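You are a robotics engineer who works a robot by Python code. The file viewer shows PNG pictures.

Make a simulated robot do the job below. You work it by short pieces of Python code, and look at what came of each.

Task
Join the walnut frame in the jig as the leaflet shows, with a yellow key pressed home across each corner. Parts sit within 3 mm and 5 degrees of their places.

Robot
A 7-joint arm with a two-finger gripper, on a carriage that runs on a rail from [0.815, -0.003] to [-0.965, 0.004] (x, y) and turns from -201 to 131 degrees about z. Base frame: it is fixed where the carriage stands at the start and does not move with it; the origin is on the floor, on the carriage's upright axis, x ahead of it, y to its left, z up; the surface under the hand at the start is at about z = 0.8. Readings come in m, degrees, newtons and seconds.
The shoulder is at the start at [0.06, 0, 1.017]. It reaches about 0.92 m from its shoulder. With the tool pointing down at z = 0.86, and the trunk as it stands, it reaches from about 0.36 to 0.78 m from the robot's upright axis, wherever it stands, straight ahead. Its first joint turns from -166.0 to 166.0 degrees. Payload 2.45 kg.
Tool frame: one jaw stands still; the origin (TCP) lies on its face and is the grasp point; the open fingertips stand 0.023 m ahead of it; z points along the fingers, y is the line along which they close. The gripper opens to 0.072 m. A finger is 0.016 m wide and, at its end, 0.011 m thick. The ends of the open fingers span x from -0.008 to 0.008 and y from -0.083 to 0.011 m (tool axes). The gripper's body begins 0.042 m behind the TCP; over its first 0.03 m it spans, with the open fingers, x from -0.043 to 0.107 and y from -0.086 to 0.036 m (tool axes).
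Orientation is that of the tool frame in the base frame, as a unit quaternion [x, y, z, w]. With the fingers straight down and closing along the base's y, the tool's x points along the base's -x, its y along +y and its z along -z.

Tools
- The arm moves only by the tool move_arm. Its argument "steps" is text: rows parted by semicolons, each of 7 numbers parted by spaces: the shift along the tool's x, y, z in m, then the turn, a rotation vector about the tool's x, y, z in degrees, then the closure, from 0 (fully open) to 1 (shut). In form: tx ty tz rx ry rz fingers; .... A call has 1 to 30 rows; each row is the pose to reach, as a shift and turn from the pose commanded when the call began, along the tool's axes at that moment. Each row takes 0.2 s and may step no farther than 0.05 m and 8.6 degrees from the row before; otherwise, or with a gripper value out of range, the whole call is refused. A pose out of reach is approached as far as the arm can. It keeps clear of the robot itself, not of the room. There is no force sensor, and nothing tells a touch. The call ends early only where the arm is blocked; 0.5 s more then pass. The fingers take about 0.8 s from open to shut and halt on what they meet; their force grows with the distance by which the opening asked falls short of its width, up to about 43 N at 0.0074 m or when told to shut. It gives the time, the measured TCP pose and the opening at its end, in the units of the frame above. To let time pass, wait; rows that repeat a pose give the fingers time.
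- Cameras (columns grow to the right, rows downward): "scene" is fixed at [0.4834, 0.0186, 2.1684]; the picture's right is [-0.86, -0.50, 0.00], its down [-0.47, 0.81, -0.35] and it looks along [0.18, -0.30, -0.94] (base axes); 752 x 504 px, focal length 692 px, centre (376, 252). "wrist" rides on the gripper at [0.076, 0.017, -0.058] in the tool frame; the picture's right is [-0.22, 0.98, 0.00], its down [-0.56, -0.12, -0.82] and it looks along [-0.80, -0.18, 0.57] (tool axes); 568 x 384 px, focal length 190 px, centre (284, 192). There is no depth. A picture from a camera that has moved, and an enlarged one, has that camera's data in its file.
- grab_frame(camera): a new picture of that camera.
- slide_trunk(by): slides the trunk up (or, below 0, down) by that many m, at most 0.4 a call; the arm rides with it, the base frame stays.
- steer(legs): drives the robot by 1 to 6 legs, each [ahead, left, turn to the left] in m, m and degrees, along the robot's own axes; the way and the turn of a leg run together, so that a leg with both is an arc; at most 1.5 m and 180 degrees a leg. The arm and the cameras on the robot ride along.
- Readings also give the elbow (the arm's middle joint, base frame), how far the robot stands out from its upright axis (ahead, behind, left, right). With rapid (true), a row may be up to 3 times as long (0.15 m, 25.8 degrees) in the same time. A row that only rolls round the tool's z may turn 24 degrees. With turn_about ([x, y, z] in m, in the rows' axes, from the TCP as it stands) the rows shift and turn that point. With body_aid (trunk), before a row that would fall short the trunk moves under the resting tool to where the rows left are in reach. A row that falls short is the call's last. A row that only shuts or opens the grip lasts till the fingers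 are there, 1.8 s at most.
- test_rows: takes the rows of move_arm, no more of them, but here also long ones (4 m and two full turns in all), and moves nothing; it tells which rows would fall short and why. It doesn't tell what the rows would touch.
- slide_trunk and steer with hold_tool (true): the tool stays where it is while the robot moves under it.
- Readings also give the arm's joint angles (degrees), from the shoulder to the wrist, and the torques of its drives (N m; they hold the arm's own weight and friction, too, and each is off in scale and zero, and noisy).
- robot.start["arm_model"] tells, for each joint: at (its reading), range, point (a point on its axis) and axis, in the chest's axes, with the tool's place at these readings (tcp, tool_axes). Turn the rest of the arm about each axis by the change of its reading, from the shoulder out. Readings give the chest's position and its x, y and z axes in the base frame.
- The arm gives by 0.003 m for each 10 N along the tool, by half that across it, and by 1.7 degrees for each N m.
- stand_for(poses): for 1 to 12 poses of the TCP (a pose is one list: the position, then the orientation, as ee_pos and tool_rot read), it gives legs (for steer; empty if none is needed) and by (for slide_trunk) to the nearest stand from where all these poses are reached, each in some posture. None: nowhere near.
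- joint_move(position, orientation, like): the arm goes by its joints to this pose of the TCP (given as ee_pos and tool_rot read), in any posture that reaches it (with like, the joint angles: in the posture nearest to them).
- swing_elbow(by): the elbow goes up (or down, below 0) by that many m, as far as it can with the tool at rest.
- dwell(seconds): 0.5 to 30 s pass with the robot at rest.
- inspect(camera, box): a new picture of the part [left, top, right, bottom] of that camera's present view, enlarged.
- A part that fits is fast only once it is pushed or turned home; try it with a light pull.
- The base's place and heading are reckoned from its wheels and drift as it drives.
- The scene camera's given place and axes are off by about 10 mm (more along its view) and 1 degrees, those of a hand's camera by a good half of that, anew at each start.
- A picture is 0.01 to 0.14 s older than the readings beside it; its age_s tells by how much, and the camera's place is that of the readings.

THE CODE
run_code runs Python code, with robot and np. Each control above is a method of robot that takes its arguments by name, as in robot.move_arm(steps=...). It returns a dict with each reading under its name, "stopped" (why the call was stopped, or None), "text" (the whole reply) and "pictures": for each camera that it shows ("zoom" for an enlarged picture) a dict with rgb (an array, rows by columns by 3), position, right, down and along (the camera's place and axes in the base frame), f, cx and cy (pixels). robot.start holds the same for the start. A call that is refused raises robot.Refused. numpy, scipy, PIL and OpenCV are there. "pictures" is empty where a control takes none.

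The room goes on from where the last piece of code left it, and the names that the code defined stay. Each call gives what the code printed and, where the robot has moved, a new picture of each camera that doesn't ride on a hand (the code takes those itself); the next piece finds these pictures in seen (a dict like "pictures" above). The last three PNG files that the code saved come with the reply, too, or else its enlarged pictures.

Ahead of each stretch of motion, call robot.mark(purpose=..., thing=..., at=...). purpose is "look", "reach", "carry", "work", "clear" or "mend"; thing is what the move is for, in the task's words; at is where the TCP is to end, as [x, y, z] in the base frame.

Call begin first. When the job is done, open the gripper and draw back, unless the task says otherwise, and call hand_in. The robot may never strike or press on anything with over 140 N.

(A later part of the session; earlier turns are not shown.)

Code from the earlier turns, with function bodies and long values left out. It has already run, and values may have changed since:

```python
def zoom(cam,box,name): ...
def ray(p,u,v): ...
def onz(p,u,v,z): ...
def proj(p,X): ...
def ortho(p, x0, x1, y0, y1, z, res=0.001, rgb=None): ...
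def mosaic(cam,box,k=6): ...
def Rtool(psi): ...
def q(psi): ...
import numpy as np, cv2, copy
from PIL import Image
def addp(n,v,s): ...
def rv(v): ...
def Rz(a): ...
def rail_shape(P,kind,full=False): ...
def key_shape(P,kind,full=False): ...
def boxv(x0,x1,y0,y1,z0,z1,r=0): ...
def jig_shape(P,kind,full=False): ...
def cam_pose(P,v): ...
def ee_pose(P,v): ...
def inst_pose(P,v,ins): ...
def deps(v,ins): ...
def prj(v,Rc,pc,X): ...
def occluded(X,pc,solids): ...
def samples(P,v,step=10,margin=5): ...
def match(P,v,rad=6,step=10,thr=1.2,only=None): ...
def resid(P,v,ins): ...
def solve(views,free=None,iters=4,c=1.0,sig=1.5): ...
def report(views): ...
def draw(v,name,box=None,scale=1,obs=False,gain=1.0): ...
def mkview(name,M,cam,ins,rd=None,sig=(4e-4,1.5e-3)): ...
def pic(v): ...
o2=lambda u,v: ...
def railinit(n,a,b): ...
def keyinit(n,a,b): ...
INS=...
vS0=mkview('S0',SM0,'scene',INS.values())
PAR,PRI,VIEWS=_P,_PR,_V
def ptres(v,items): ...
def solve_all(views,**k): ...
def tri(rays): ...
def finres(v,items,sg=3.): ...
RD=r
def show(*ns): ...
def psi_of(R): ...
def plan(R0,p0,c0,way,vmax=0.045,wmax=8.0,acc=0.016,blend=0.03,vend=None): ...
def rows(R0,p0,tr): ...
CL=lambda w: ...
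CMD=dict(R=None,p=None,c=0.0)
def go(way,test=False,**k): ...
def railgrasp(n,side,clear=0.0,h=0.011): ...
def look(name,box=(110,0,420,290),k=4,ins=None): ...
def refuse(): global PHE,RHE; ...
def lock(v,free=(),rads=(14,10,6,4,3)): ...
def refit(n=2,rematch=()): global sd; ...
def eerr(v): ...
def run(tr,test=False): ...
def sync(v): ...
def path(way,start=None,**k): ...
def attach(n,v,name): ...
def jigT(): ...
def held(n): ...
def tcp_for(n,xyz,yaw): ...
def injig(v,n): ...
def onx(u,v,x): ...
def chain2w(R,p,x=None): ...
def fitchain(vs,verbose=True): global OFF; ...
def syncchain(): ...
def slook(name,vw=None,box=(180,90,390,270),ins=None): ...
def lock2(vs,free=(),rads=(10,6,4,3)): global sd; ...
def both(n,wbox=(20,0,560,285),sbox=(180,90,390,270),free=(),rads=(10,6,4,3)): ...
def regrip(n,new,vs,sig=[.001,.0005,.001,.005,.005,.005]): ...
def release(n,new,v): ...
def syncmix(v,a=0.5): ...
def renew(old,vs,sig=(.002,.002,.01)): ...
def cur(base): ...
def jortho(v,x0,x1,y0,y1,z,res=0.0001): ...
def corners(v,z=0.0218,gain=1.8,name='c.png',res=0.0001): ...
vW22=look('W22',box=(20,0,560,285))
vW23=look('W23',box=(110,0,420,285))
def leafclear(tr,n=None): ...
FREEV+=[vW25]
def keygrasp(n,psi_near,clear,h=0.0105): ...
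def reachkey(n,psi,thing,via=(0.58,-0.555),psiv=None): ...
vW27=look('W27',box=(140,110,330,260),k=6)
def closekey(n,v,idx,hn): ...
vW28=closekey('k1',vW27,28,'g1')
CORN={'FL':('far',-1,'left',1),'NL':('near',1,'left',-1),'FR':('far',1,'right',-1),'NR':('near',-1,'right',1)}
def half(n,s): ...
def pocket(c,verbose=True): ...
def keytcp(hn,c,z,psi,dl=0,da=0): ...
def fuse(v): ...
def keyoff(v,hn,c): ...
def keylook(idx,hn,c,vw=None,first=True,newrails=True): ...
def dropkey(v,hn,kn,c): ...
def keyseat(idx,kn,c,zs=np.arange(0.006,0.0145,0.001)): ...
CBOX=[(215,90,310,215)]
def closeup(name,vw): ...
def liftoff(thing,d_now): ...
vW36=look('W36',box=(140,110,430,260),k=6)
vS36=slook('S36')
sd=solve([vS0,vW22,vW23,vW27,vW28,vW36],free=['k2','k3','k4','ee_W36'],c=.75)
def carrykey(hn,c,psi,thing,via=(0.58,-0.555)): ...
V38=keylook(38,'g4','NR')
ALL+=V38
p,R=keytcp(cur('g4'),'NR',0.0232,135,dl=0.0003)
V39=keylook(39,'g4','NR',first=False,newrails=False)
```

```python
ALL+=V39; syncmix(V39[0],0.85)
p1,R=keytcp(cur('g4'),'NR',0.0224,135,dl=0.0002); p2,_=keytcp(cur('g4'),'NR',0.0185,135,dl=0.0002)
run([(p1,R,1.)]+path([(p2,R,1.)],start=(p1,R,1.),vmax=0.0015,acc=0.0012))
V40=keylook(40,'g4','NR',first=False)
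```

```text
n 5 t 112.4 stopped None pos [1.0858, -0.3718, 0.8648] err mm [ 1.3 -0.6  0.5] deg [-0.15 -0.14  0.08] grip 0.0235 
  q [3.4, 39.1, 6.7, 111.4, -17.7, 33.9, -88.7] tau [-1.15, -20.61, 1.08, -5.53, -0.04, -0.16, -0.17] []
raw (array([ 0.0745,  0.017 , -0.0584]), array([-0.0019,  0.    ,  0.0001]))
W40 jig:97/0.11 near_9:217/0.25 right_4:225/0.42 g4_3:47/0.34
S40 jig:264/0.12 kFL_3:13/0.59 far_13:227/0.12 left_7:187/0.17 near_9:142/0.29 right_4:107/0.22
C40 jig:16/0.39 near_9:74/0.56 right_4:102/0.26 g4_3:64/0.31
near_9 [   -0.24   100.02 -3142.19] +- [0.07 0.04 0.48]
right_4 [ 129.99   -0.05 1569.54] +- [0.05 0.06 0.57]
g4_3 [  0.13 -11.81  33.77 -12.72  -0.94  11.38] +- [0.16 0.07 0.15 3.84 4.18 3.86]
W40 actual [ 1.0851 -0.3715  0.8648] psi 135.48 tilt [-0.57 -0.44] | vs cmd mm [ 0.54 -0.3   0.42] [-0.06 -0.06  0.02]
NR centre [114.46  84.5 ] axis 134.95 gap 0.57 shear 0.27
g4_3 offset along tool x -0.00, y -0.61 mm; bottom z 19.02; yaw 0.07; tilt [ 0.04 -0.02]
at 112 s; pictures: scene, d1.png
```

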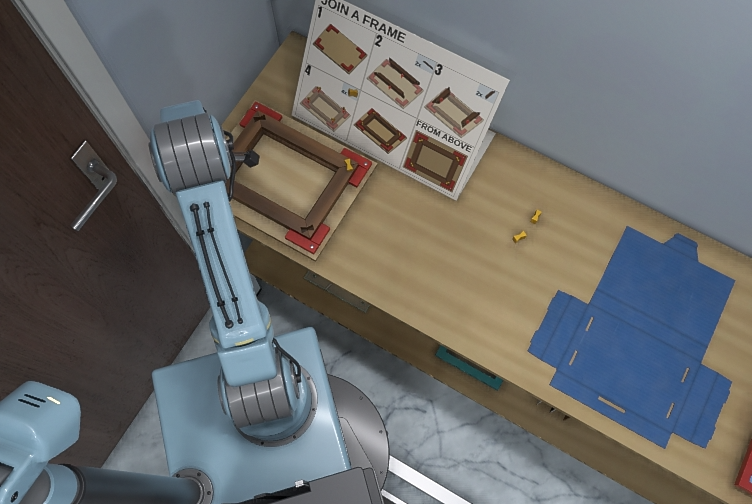

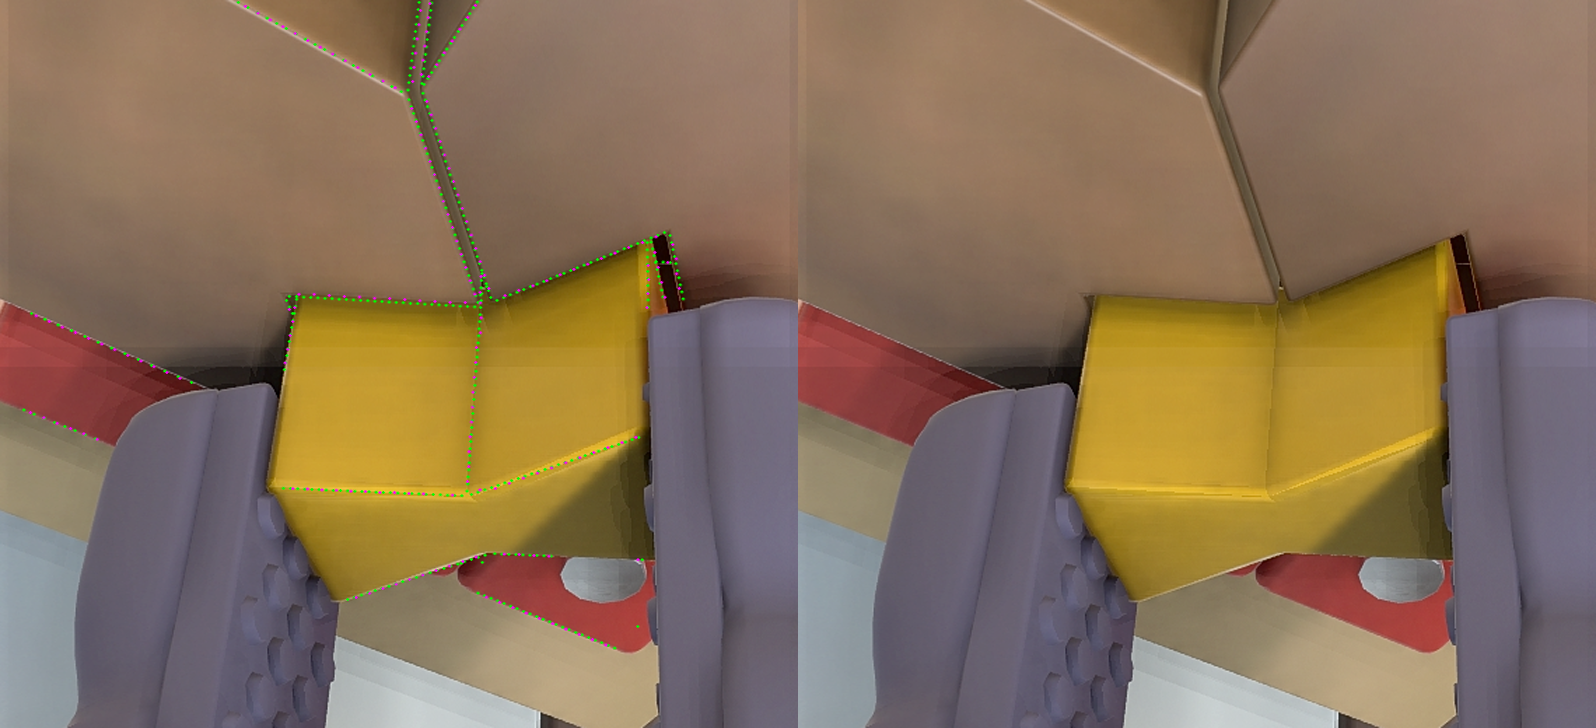

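```python
ALL+=V40
def homekey(V,g,kn,c,psi,thing,over=0.013,dl=0.0002):
    syncmix(V[0],0.85); hn=cur(g)
    p2,R=keytcp(hn,c,0.0133,psi,dl=dl); z=np.array([0,0,1.]); y=R[:,1]; o=CL(0.034)
    Rj,pj=jigT(); top=p2+z*0.012-y*0.0118; hit=top.copy(); hit[2]=pj[2]+0.0282+0.023
    robot.mark(purpose='work',thing=thing+', to press it home',at=[float(x) for x in hit])
    tr=path([(p2,R,1.)],vmax=0.002,acc=0.0015)
    tr+=[(p2,R,o),(p2+y*.0015+z*.003,R,o),(p2+y*.0015+z*.010,R,o),(p2+y*.0003+z*.0138,R,o),(p2-y*.006+z*.014,R,1.),(top+z*.001,R,1.)]
    tr+=path([(hit-z*over,R,1.)],start=(top+z*.001,R,1.),vmax=0.0038,acc=0.002)+[(hit-z*over,R,1.)]
    run(tr)
    cen,a,_=pocket(c,False); INS.pop(hn); addp(kn,[*cen,0.0084,0,0,a],[.001,.001,.004,.03,.03,.03]); INS[kn]=('key',kn,'board6')
def presslook(idx,c):
    vw=look('W%d'%idx,box=(20,0,560,285)); vs=slook('S%d'%idx,vw); CBOX[0]=(245,90,340,215); vc=closeup('C%d'%idx,vw); CBOX[0]=(215,90,310,215); V=[vw,vs,vc]
    for v in V: v['skip']=[n for n in INS if n.startswith('k'+c)]
    lock2(V[:2],[],(24,16,10,6,4,3)); report(V[:2]); eerr(vw)
    Rj,pj=jigT(); Re,pe=ee_pose(PAR,vw); print('fingertips in jig',(Rj.T@(pe+Re@[0,0,.023]-pj)*1e3).round(2)); pocket(c)
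    a=draw(vc,None,box=[0,120,570,640],scale=1.4); b=cv2.resize(vc['rgb'][120:640,0:570],None,fx=1.4,fy=1.4,interpolation=cv2.INTER_CUBIC)
    Image.fromarray(np.hstack([a,b])).save('d1.png'); return V
homekey(V40,'g4','kNR','NR',135,'second yellow key')
V41=presslook(41,'NR')
```

```text
n 20 t 116.7 stopped None pos [1.0935, -0.3774, 0.864] err mm [ 0.6  2.1 13.7] deg [0.28 0.24 0.13] grip 0.0 
  q [3.6, 40.6, 7.1, 108.8, -18.4, 35.9, -89.3] tau [-0.5, -7.96, 0.14, -2.85, -0.17, -1.13, -0.19] []
raw (array([ 0.0765,  0.0165, -0.0578]), array([0.001 , 0.0019, 0.0002]))
W41 jig:107/0.28 near_9:216/0.44 right_4:232/0.56
S41 jig:265/0.13 kFL_3:13/0.60 far_13:227/0.15 left_7:186/0.18 near_9:143/0.35 right_4:98/0.25
W41 actual [ 1.0929 -0.378   0.8632] psi 135.41 tilt [-0.37 -0.27] | vs cmd mm [ 0.03  1.55 12.86] [0.19 0.2  0.  ]
fingertips in jig [114.26  86.19  28.06]
NR centre [114.46  84.5 ] axis 134.95 gap 0.57 shear 0.27
at 117 s; pictures: scene, d1.png
```

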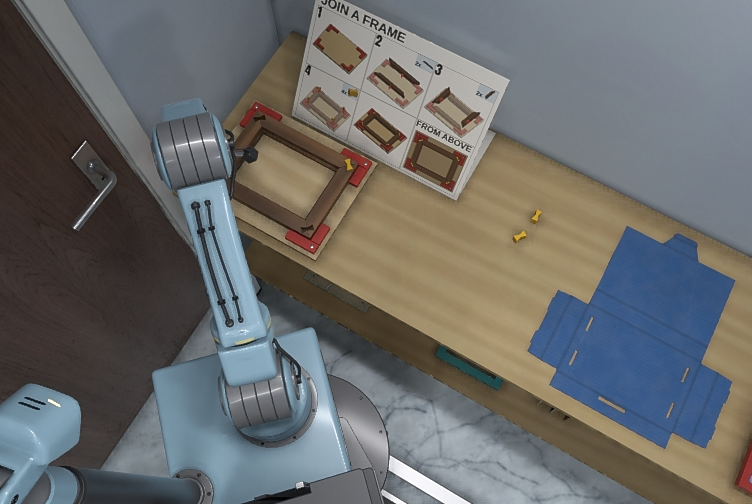

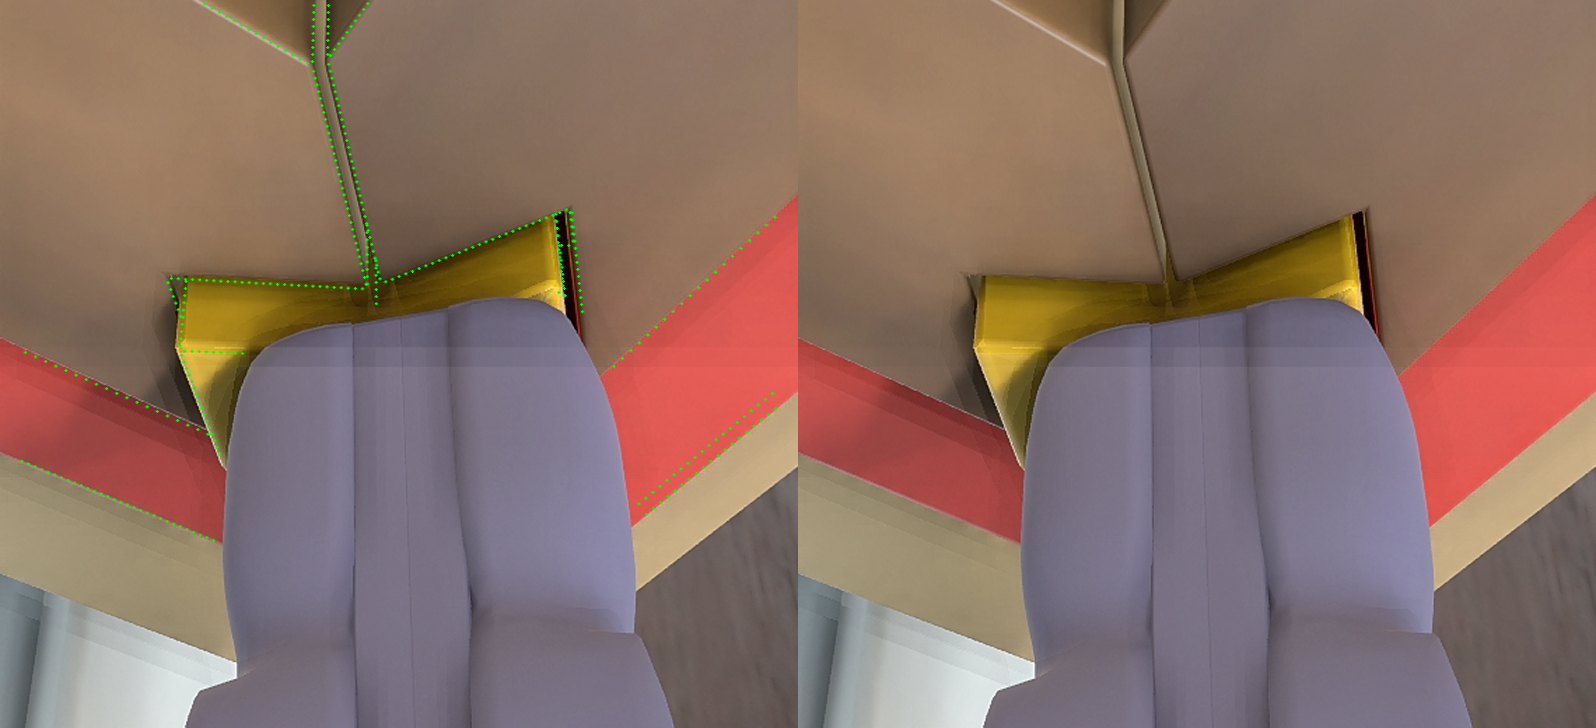

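```python
liftoff('second yellow key',0.013); fitchain(FREEV,False); syncchain()
reachkey('k3',59,'third yellow key',via=(0.58,-0.53))
def atkey(idx):
    vw=look('W%d'%idx,box=(60,90,430,270),k=6); lock(vw,rads=(30,20,14,10,6,4,3)); report([vw]); eerr(vw)
    vs=slook('S%d'%idx); ns=[renew(cur(k),[vs]) for k in('near','far','right','left')]
    global sd
    for rad in(4,3): match(PAR,vs,rad); sd=solve([vs],free=ns)
    report([vs]); show(*ns)
    for c in CORN: pocket(c)
    draw(vw,'d1.png',box=[0,0,2220,1080],gain=1.5,scale=.5); corners(vs,gain=1.5); return vw,vs
vW42,vS42=atkey(42)
```

```text
n 3 t 117.8 stopped None pos [1.0928, -0.3779, 0.8811] err mm [-0.1  1.6  1.8] deg [ 0.24  0.34 -0.12] grip 0.0394 
  q [3.9, 38.3, 7.6, 108.8, -18.8, 38.4, -90.1] tau [-0.22, -20.92, 1.55, -6.56, -0.08, -0.13, -0.19] []
[ 0.4804 -0.5796  0.8336] 59.52698147953189
[0.153 0.151 0.142 0.133 0.125 0.118 0.112 0.107 0.103 0.091 0.078 0.065 0.051 0.149 1.    1.    1.    1.    1.    1.    1.   ]
n 21 t 122.4 stopped None pos [0.4799, -0.58, 0.8342] err mm [-0.5 -0.4  0.6] deg [-0.2  -0.3  -0.02] grip 0.0396 
  q [66.4, 53.3, -7.7, 85.1, -3.3, 49.1, -104.8] tau [-0.2, -25.68, -0.71, -7.24, -0.17, 0.05, -0.26] []
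raw (array([ 0.0758,  0.0166, -0.0585]), array([-0.0018,  0.0027,  0.0024]))
W42 jig:4/0.09 k2:16/0.13 k3:125/0.79
W42 actual [ 0.4805 -0.58    0.8332] psi 59.58 tilt [-0.15 -0.26] | vs cmd mm [ 0.07 -0.41 -0.34] [-0.15 -0.26  0.05]
S42 jig:351/0.13 kFL_3:13/0.68 far_14:227/0.12 left_8:186/0.18 near_10:182/0.16 right_5:213/0.26 kNR:14/0.93
near_10 [   -0.11    99.85 -3143.93] +- [0.16 0.05 0.7 ]
far_14 [  0.53 -99.99  -2.86] +- [0.19 0.04 0.68]
right_5 [ 130.05   -0.29 1571.75] +- [0.05 0.15 1.03]
left_8 [ -129.89     0.07 -1567.9 ] +- [0.05 0.14 0.95]
FL centre [-114.07  -84.32] axis -45.00 gap 0.33 shear 0.32
NL centre [-114.67   84.66] axis 45.02 gap 0.33 shear 0.01
FR centre [114.88 -84.86] axis -135.05 gap 0.04 shear 0.32
NR centre [114.44  84.18] axis 134.96 gap 0.34 shear 0.17
at 122 s; pictures: scene, d1.png, c.png
```

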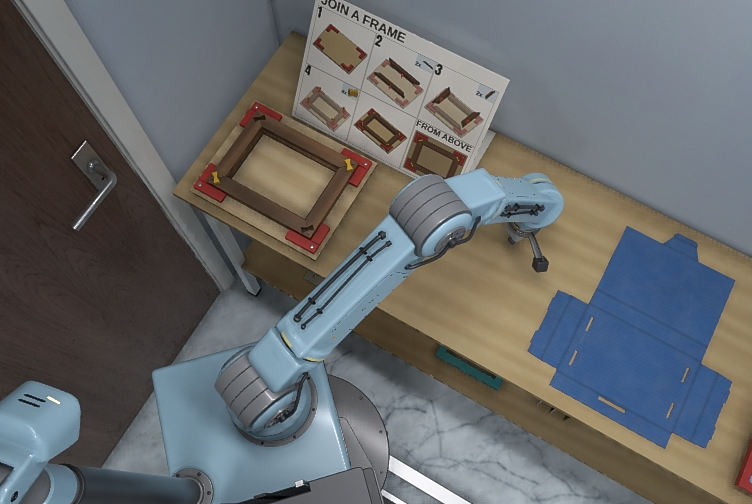

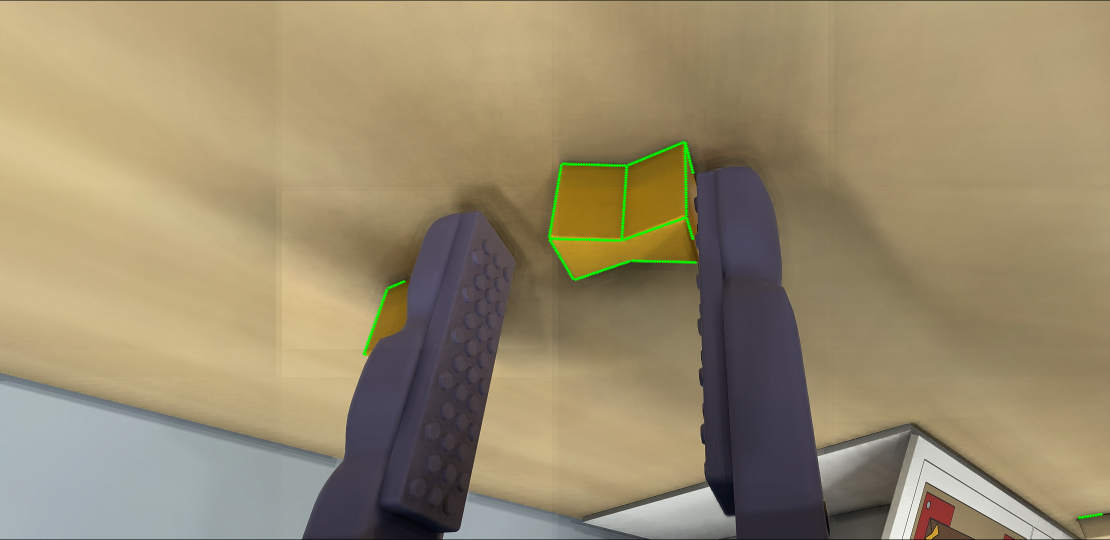

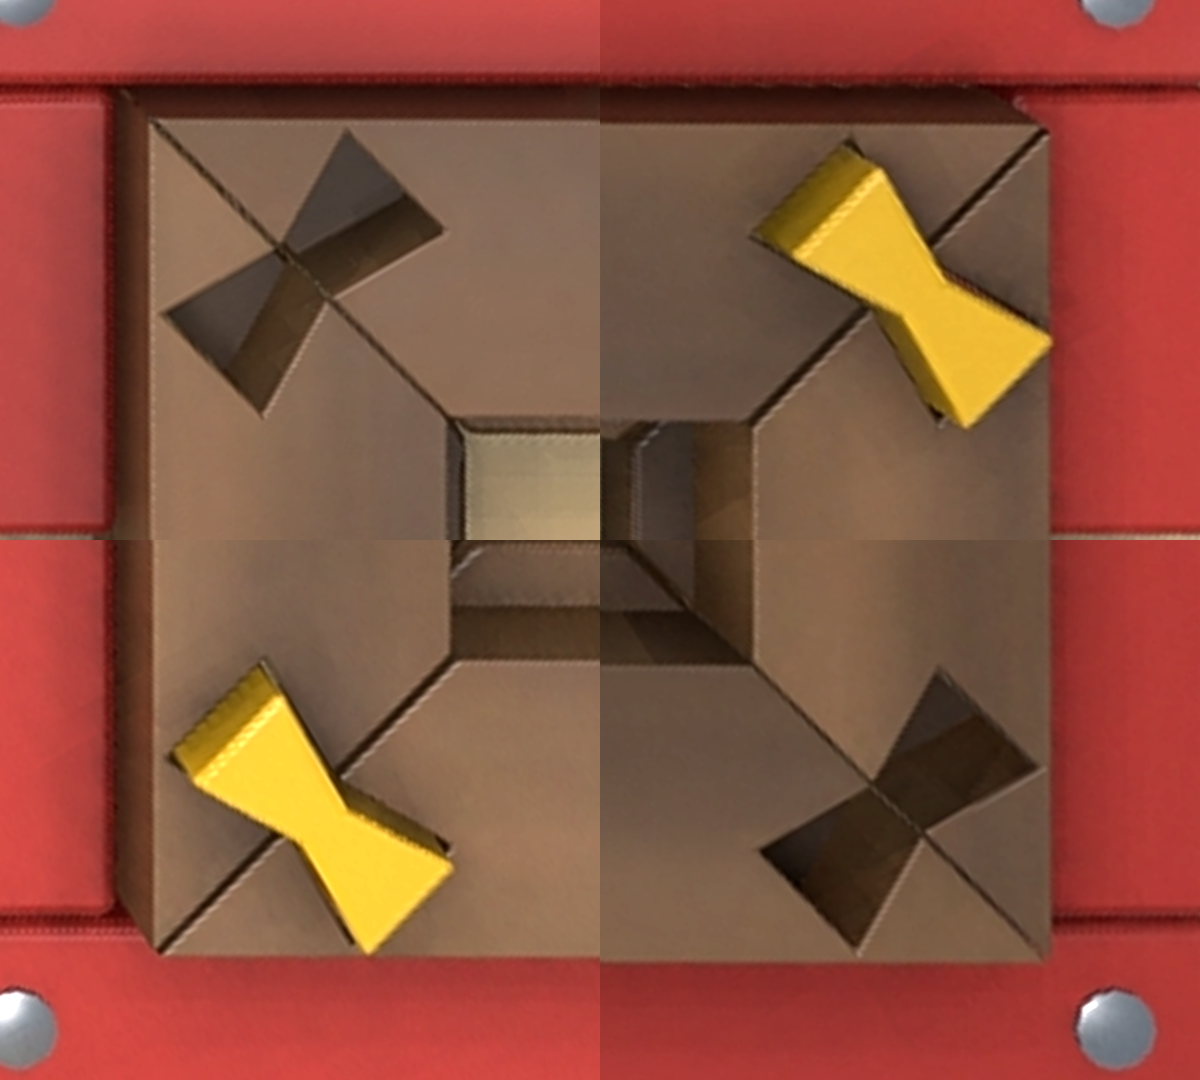

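```python
vW43=closekey('k3',vW42,43,'g3'); assert abs(RD['grip_width']-0.0235)<0.001
carrykey('g3','FR',45,'third yellow key',via=(0.60,-0.51))
V44=keylook(44,'g3','FR')
draw(V44[0],'d2.png',box=[0,0,2160,1140],gain=1.6,scale=.6)
```

```text
key in tool [  0.46 -13.76  33.15]
n 2 t 123.2 stopped None pos [0.48, -0.5811, 0.8332] err mm [ 0.1 -0.7 -0.4] deg [-0.05  0.25 -0.13] grip 0.0236 
  q [66.1, 53.4, -8.0, 84.8, -3.6, 49.2, -104.4] tau [-0.35, -26.01, -0.96, -7.32, -0.03, -0.08, -0.21] []
raw (array([ 0.075 ,  0.0166, -0.0588]), array([-0.002 ,  0.    , -0.0024]))
W43 k2:108/0.45 g3:104/0.62
W43 actual [ 0.4805 -0.5812  0.834 ] psi 59.41 tilt [-0.05  0.2 ] | vs cmd mm [ 0.6  -0.79  0.46] [-0.05  0.2  -0.12]
[  0.4296 -11.9191  33.3938  -2.2626 -19.3199   2.3506]
[ 1.1023 -0.5414  0.8725] 44.88736383638691
[1.    1.    1.    1.    0.136 0.153 0.061 0.063 0.061 0.058 0.056 0.054 0.052 0.05  0.047 0.045 0.044 0.042 0.041 0.04  0.039 0.036 0.032 0.031]
24 every row is in reach
n 24 t 128.3 stopped None pos [1.1009, -0.542, 0.8718] err mm [-1.4 -0.6 -0.7] deg [-0.04  0.1   0.19] grip 0.0236 
  q [-0.7, 54.3, -17.8, 76.5, 0.8, 62.0, -37.0] tau [-0.33, -26.11, -2.04, -7.52, -0.15, -0.11, -0.14] []
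raw (array([ 0.0743,  0.0175, -0.0583]), array([0.0005, 0.0004, 0.0008]))
W44 jig:97/0.19 far_15:227/0.44 right_6:217/0.42 g3_1:60/0.34
S44 jig:221/0.13 kFL_3:13/0.62 near_10:144/0.22 far_15:217/0.15 right_6:135/0.38 left_8:188/0.18 g3_1:11/0.39
C44 jig:18/0.40 far_15:101/0.82 right_6:75/0.37 g3_1:99/0.36
far_15 [   0.66 -100.     -3.04] +- [0.06 0.04 0.45]
right_6 [ 130.01   -0.49 1572.28] +- [0.05 0.07 0.74]
g3_1 [  0.69 -11.83  33.36  -7.92  -9.97   2.97] +- [0.11 0.06 0.13 3.57 2.87 3.57]
W44 actual [ 1.1013 -0.5409  0.8716] psi 45.08 tilt [0.52 0.91] | vs cmd mm [-1.04  0.56 -0.84] [-0.17  0.03  0.2 ]
FR centre [114.95 -84.97] axis -135.04 gap -0.18 shear 0.27
g3_1 offset along tool x 1.43, y -0.30 mm; bottom z 26.22; yaw 0.15; tilt [ 0.44 -0.18]
at 128 s; pictures: scene, d1.png, d2.png
```

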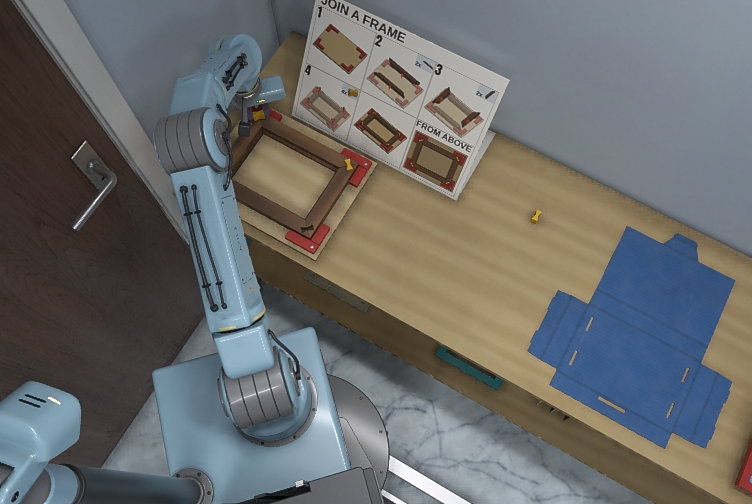

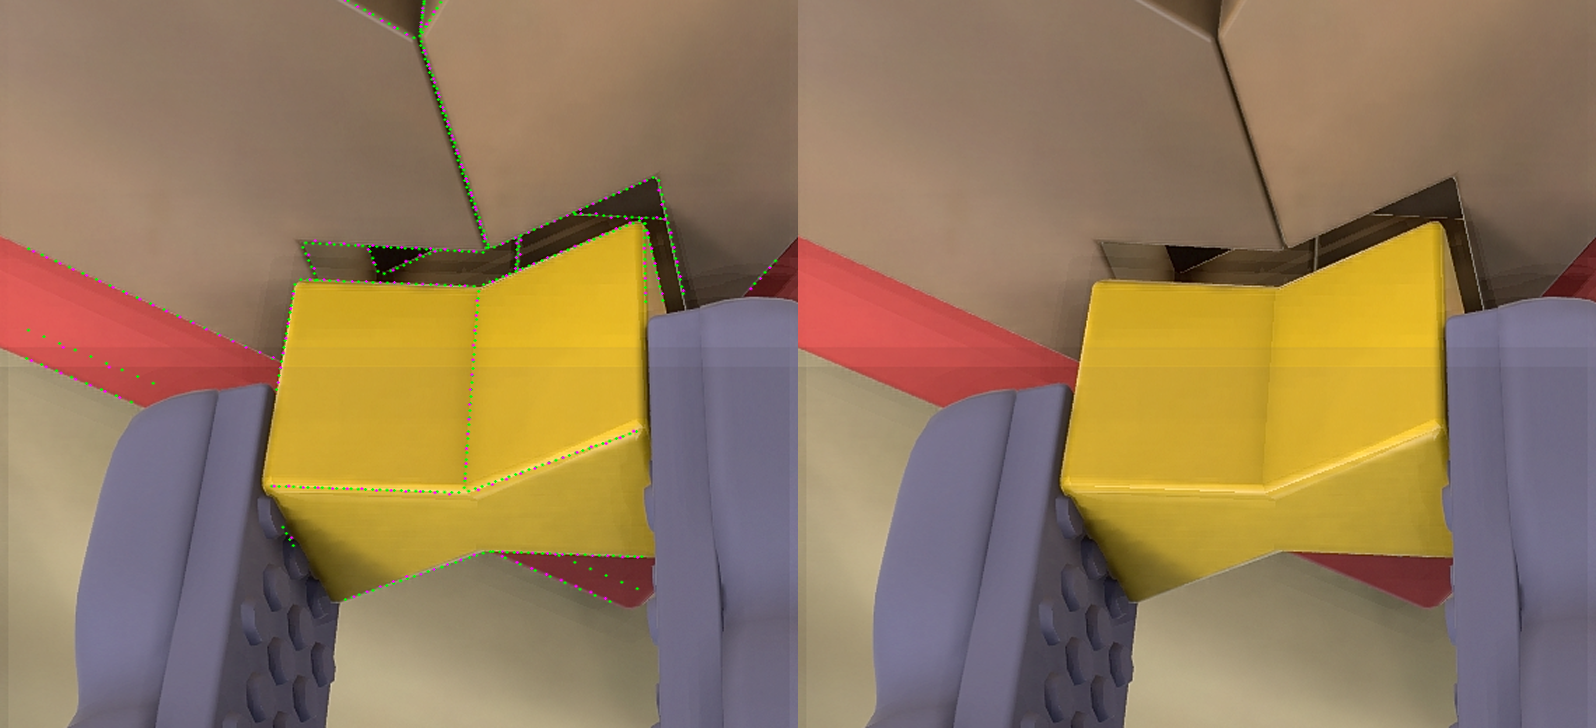

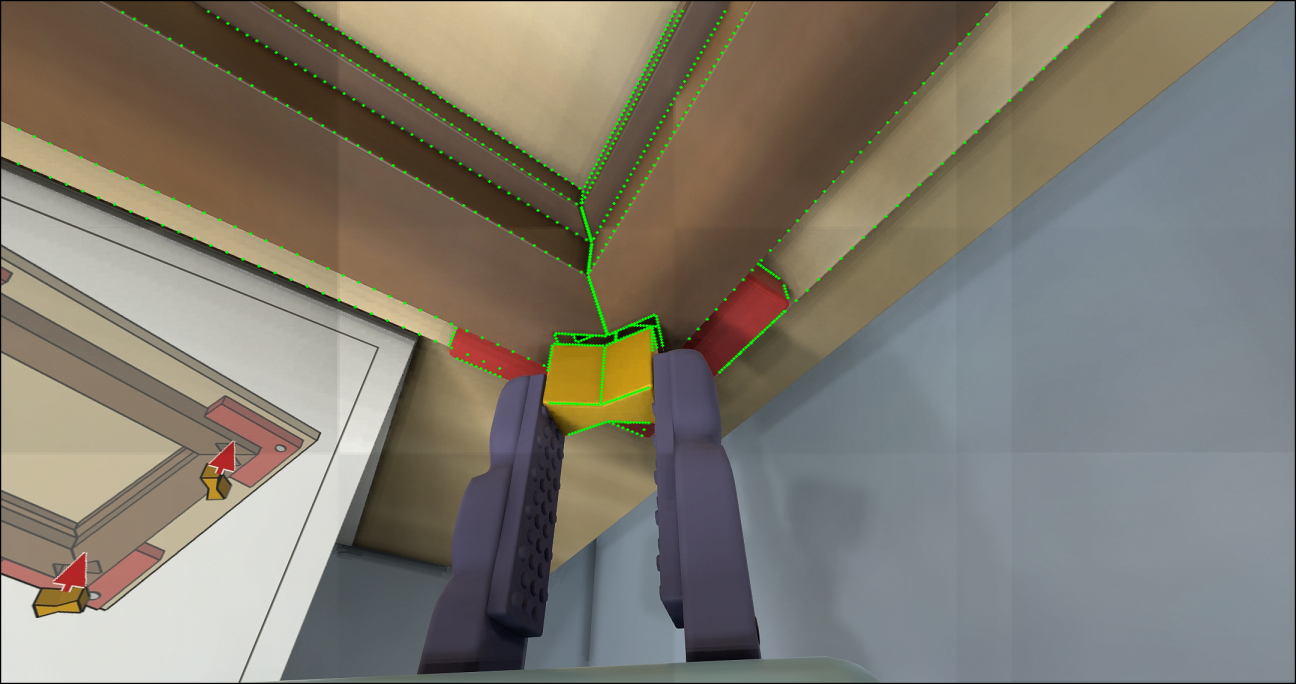

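```python
ALL+=V44; FREEV.append(V44[0]); fitchain(FREEV,False); syncmix(V44[0],0.5)
p,R=keytcp(cur('g3'),'FR',0.0236,45,dl=0.0002)
run(path([(p,R,1.)],vmax=0.0015,acc=0.0012,vend=0.0006))
V45=keylook(45,'g3','FR',first=False,newrails=False)
```

```text
n 4 t 129.4 stopped None pos [1.102, -0.5406, 0.8692] err mm [-0.3  0.7  0.2] deg [ 0.07 -0.05  0.15] grip 0.0236 
  q [-0.9, 54.3, -17.7, 76.8, 1.2, 60.9, -36.6] tau [-0.65, -26.35, -2.39, -7.53, -0.22, -0.09, -0.24] []
raw (array([ 0.0755,  0.0187, -0.0588]), array([0.0002, 0.0018, 0.0008]))
W45 jig:96/0.22 far_15:226/0.45 right_6:216/0.41 g3_2:61/0.30
S45 jig:220/0.12 kFL_3:13/0.70 near_10:143/0.24 left_8:187/0.17 far_15:217/0.15 right_6:137/0.40 g3_2:11/0.64
C45 jig:16/0.36 far_15:106/0.81 right_6:76/0.29 g3_2:100/0.32
g3_2 [  0.72 -11.8   33.35 -10.    -8.2    1.34] +- [0.11 0.05 0.13 3.54 2.88 3.54]
W45 actual [ 1.1028 -0.5405  0.8693] psi 45.07 tilt [0.05 0.64] | vs cmd mm [0.49 0.8  0.35] [-0.03 -0.08  0.13]
FR centre [114.95 -84.97] axis -135.04 gap -0.18 shear 0.27
g3_2 offset along tool x 0.38, y 0.96 mm; bottom z 23.95; yaw 0.23; tilt [ 0.02 -0.16]
at 129 s; pictures: scene, d1.png
```

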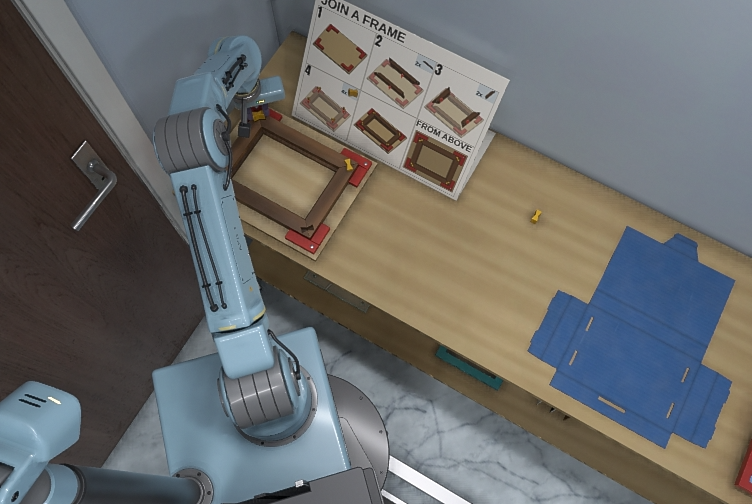

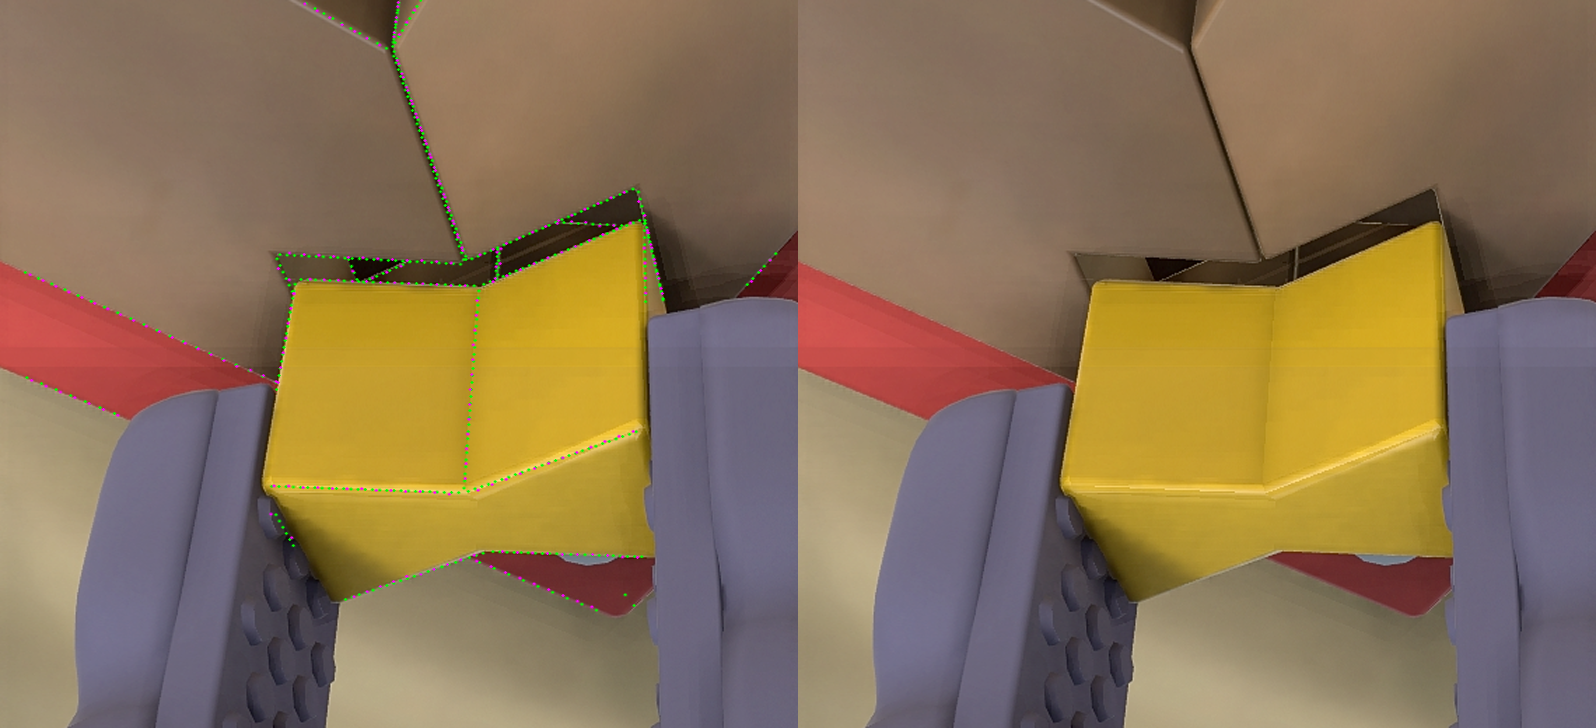

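```python
ALL+=V45; syncmix(V45[0],0.85)
p1,R=keytcp(cur('g3'),'FR',0.0232,45,dl=0.0002); p2,_=keytcp(cur('g3'),'FR',0.0185,45,dl=0.0002)
run([(p1,R,1.)]+path([(p2,R,1.)],start=(p1,R,1.),vmax=0.0015,acc=0.0012))
V46=keylook(46,'g3','FR',first=False)
```

```text
n 6 t 131.1 stopped None pos [1.1007, -0.5403, 0.8638] err mm [-1.6  1.  -0. ] deg [ 0.12 -0.01 -0.12] grip 0.0236 
  q [-0.7, 54.8, -17.7, 76.9, 1.6, 60.3, -36.2] tau [-0.48, -26.82, -2.18, -7.65, -0.2, 0.14, -0.17] []
raw (array([ 0.074 ,  0.0173, -0.059 ]), array([-0.0034,  0.0017,  0.0035]))
W46 jig:102/0.29 far_16:217/0.48 right_7:211/1.13 g3_3:40/0.24
S46 jig:223/0.13 kFL_3:13/0.72 near_10:143/0.26 left_8:185/0.17 far_16:214/0.16 right_7:131/0.43 g3_3:7/0.53
C46 jig:19/0.39 far_16:93/0.64 right_7:67/1.32 g3_3:70/0.29
far_16 [  0.68 -99.97  -3.  ] +- [0.07 0.04 0.46]
right_7 [ 130.08   -0.72 1572.5 ] +- [0.06 0.07 0.93]
g3_3 [  0.72 -11.8   33.37 -11.09  -6.99   1.26] +- [0.14 0.06 0.13 3.85 4.29 3.82]
W46 actual [ 1.1017 -0.541   0.8642] psi 44.64 tilt [0.11 0.56] | vs cmd mm [-0.59  0.28  0.31] [ 0.18 -0.17 -0.2 ]
FR centre [115.01 -85.07] axis -135.04 gap -0.33 shear 0.03
g3_3 offset along tool x 0.97, y -0.04 mm; bottom z 18.74; yaw -0.21; tilt [ 0.08 -0.31]
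at 131 s; pictures: scene, d1.png
```

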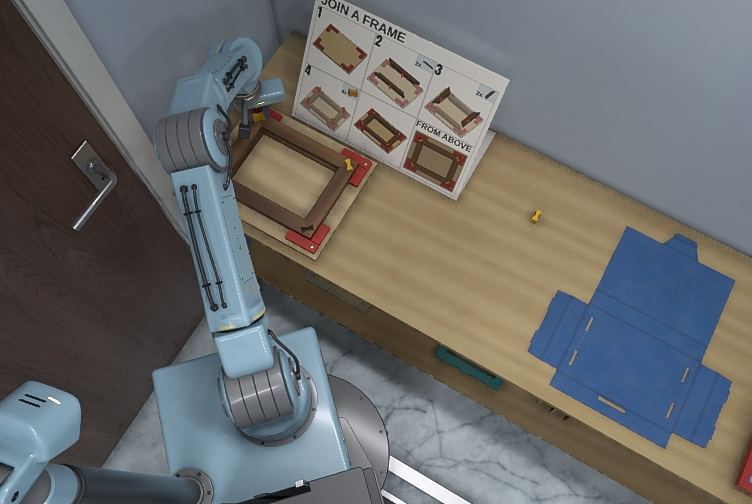

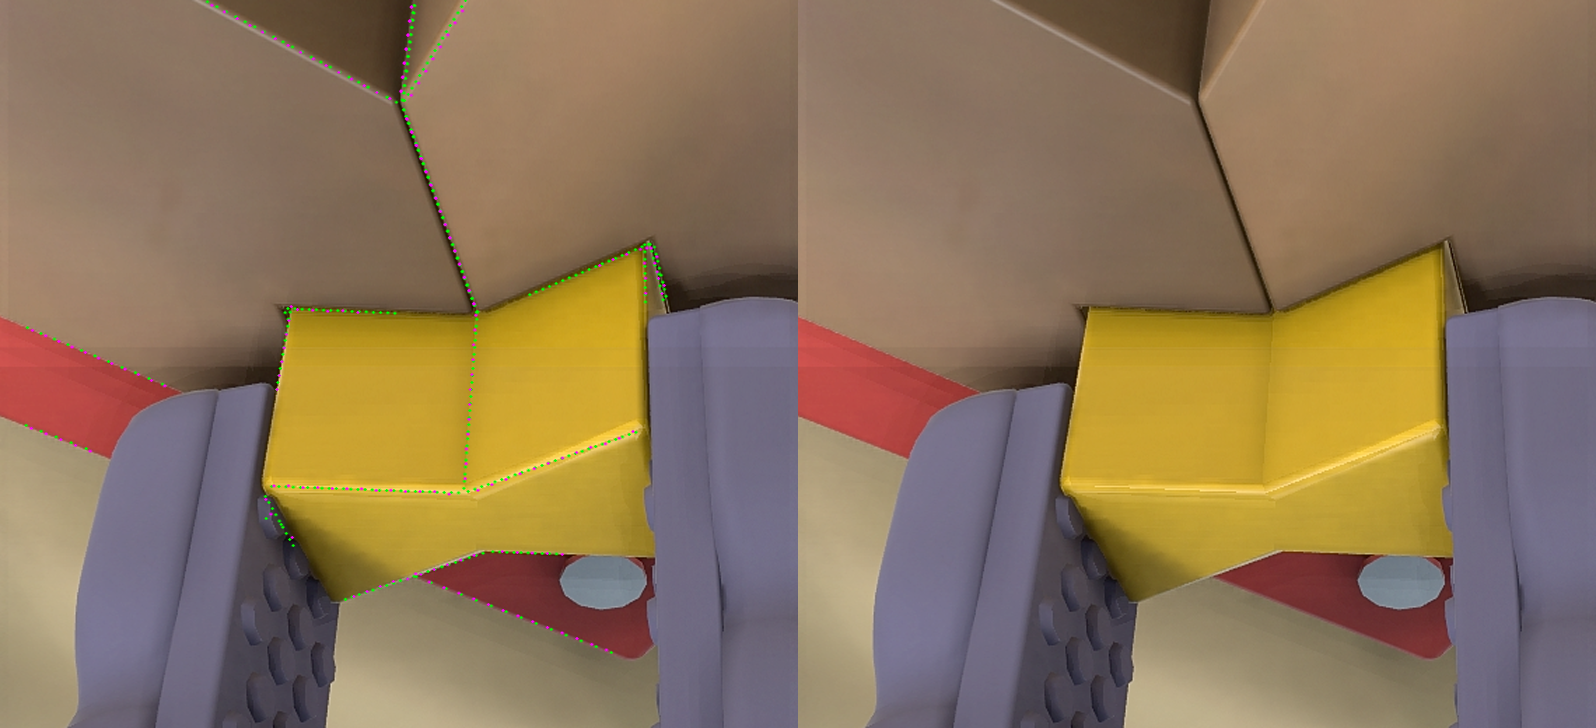

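```python
homekey(V46,'g3','kFR','FR',45,'third yellow key',dl=0.0004)
V47=presslook(47,'FR')
```

```text
n 19 t 135.2 stopped None pos [1.0944, -0.5507, 0.8629] err mm [ 0.6 -1.2 12.6] deg [-0.34 -0.15 -0.02] grip 0.0 
  q [0.4, 55.2, -17.4, 76.3, 1.3, 59.6, -36.7] tau [0.24, -10.31, -0.03, -1.07, -0.16, -0.2, -0.14] []
raw (array([ 0.0739,  0.0167, -0.0584]), array([ 0.0013, -0.0006,  0.0007]))
W47 jig:105/0.22 far_16:225/0.54 right_7:221/0.47
S47 jig:231/0.13 kFL_3:13/0.44 near_10:134/0.17 left_8:185/0.18 far_16:216/0.23 right_7:101/0.38
W47 actual [ 1.0945 -0.5505  0.8634] psi 44.79 tilt [-0.62  0.59] | vs cmd mm [ 0.71 -0.98 13.04] [-0.46 -0.15 -0.05]
fingertips in jig [116.14 -86.43  28.24]
FR centre [115.01 -85.07] axis -135.04 gap -0.33 shear 0.03
at 135 s; pictures: scene, d1.png
```

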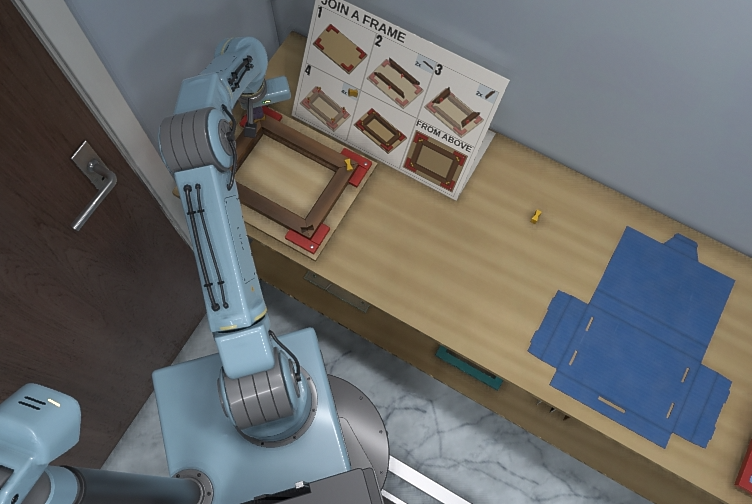

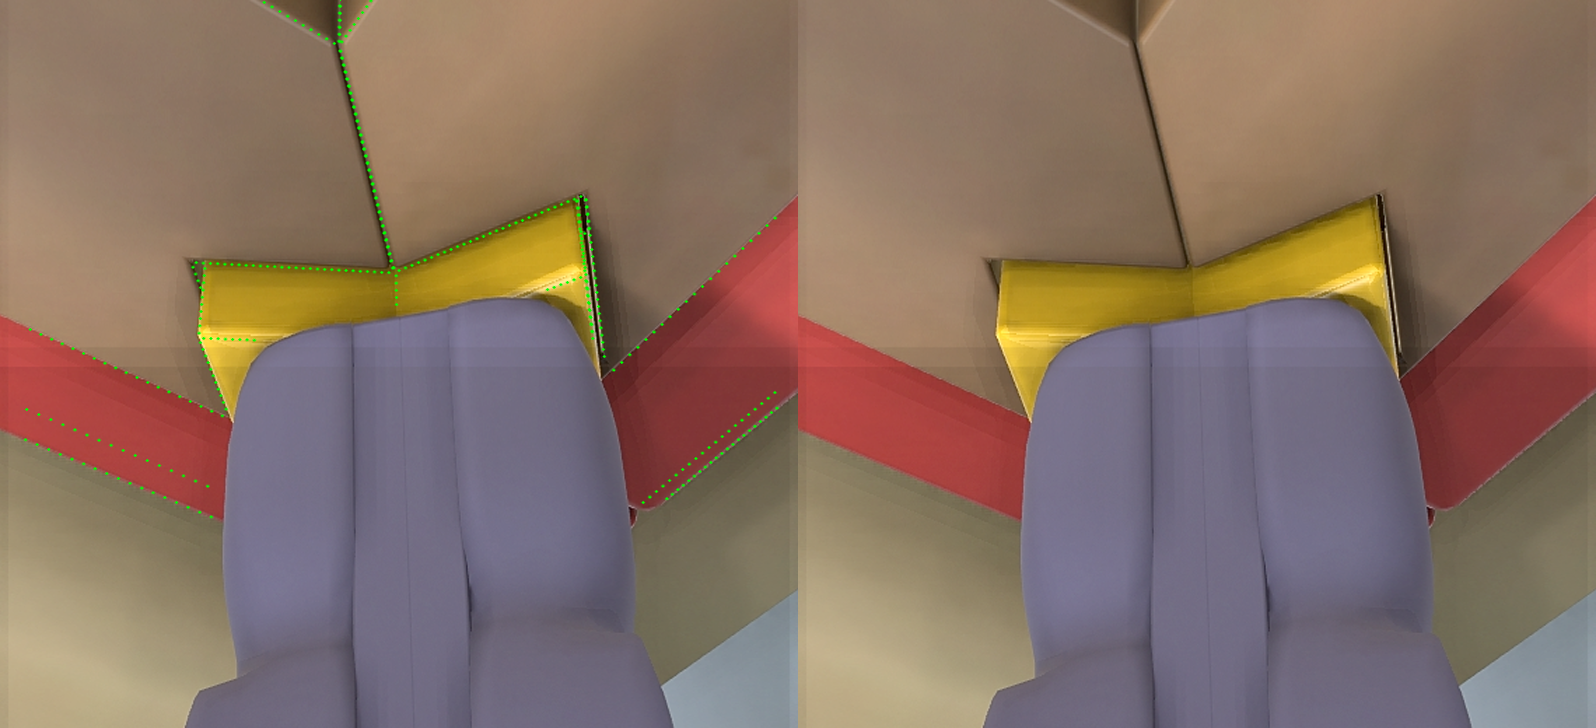

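```python
liftoff('third yellow key',0.013); fitchain(FREEV,False); syncchain()
reachkey('k2',90,'fourth yellow key',via=(0.57,-0.52))
vW48,vS48=atkey(48)
```

```text
n 3 t 136.4 stopped None pos [1.0934, -0.5508, 0.8798] err mm [-0.4 -1.3  0.5] deg [-0.25  0.06 -0.02] grip 0.0398 
  q [0.3, 53.7, -17.6, 76.2, 0.1, 61.8, -37.1] tau [-0.36, -25.74, -2.22, -7.89, -0.21, -0.03, -0.21] []
[ 0.4628 -0.6375  0.8336] 90.52379091182814
[0.029 0.033 0.035 0.036 0.038 0.04  0.042 0.044 0.047 0.05  0.053 0.056 0.051 1.    1.    1.    1.    1.    1.    1.    1.    1.   ]
n 22 t 141.1 stopped None pos [0.4628, -0.64, 0.8339] err mm [ 0.  -2.5  0.3] deg [ 0.12 -0.11  0.05] grip 0.0398 
  q [69.7, 60.7, -1.0, 66.9, -15.4, 61.5, -132.4] tau [-0.9, -27.35, -0.04, -8.15, 0.03, -0.19, -0.18] []
raw (array([ 0.075 ,  0.0175, -0.0599]), array([-0.0009,  0.    ,  0.0001]))
W48 k2:121/0.55
W48 actual [ 0.4636 -0.639   0.8343] psi 90.64 tilt [ 0.12 -0.11] | vs cmd mm [ 0.81 -1.57  0.73] [ 0.12 -0.11  0.12]
S48 jig:355/0.13 kFL_3:13/0.71 kNR:14/0.89 near_11:183/0.21 left_9:184/0.17 far_17:223/0.15 right_8:195/0.26 kFR:11/1.00
near_11 [   -0.11    99.85 -3143.93] +- [0.16 0.05 0.7 ]
far_17 [  0.45 -99.93  -1.01] +- [0.22 0.04 0.69]
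right_8 [ 130.02   -0.71 1572.12] +- [0.05 0.21 1.07]
left_9 [ -129.88     0.06 -1567.92] +- [0.05 0.14 0.96]
FL centre [-114.12  -84.4 ] axis -44.95 gap 0.36 shear 0.15
NL centre [-114.67   84.65] axis 45.02 gap 0.34 shear 0.01
FR centre [114.84 -84.93] axis -134.99 gap -0.39 shear -0.26
NR centre [114.42  83.97] axis 134.97 gap 0.60 shear -0.18
at 141 s; pictures: scene, d1.png, c.png
```

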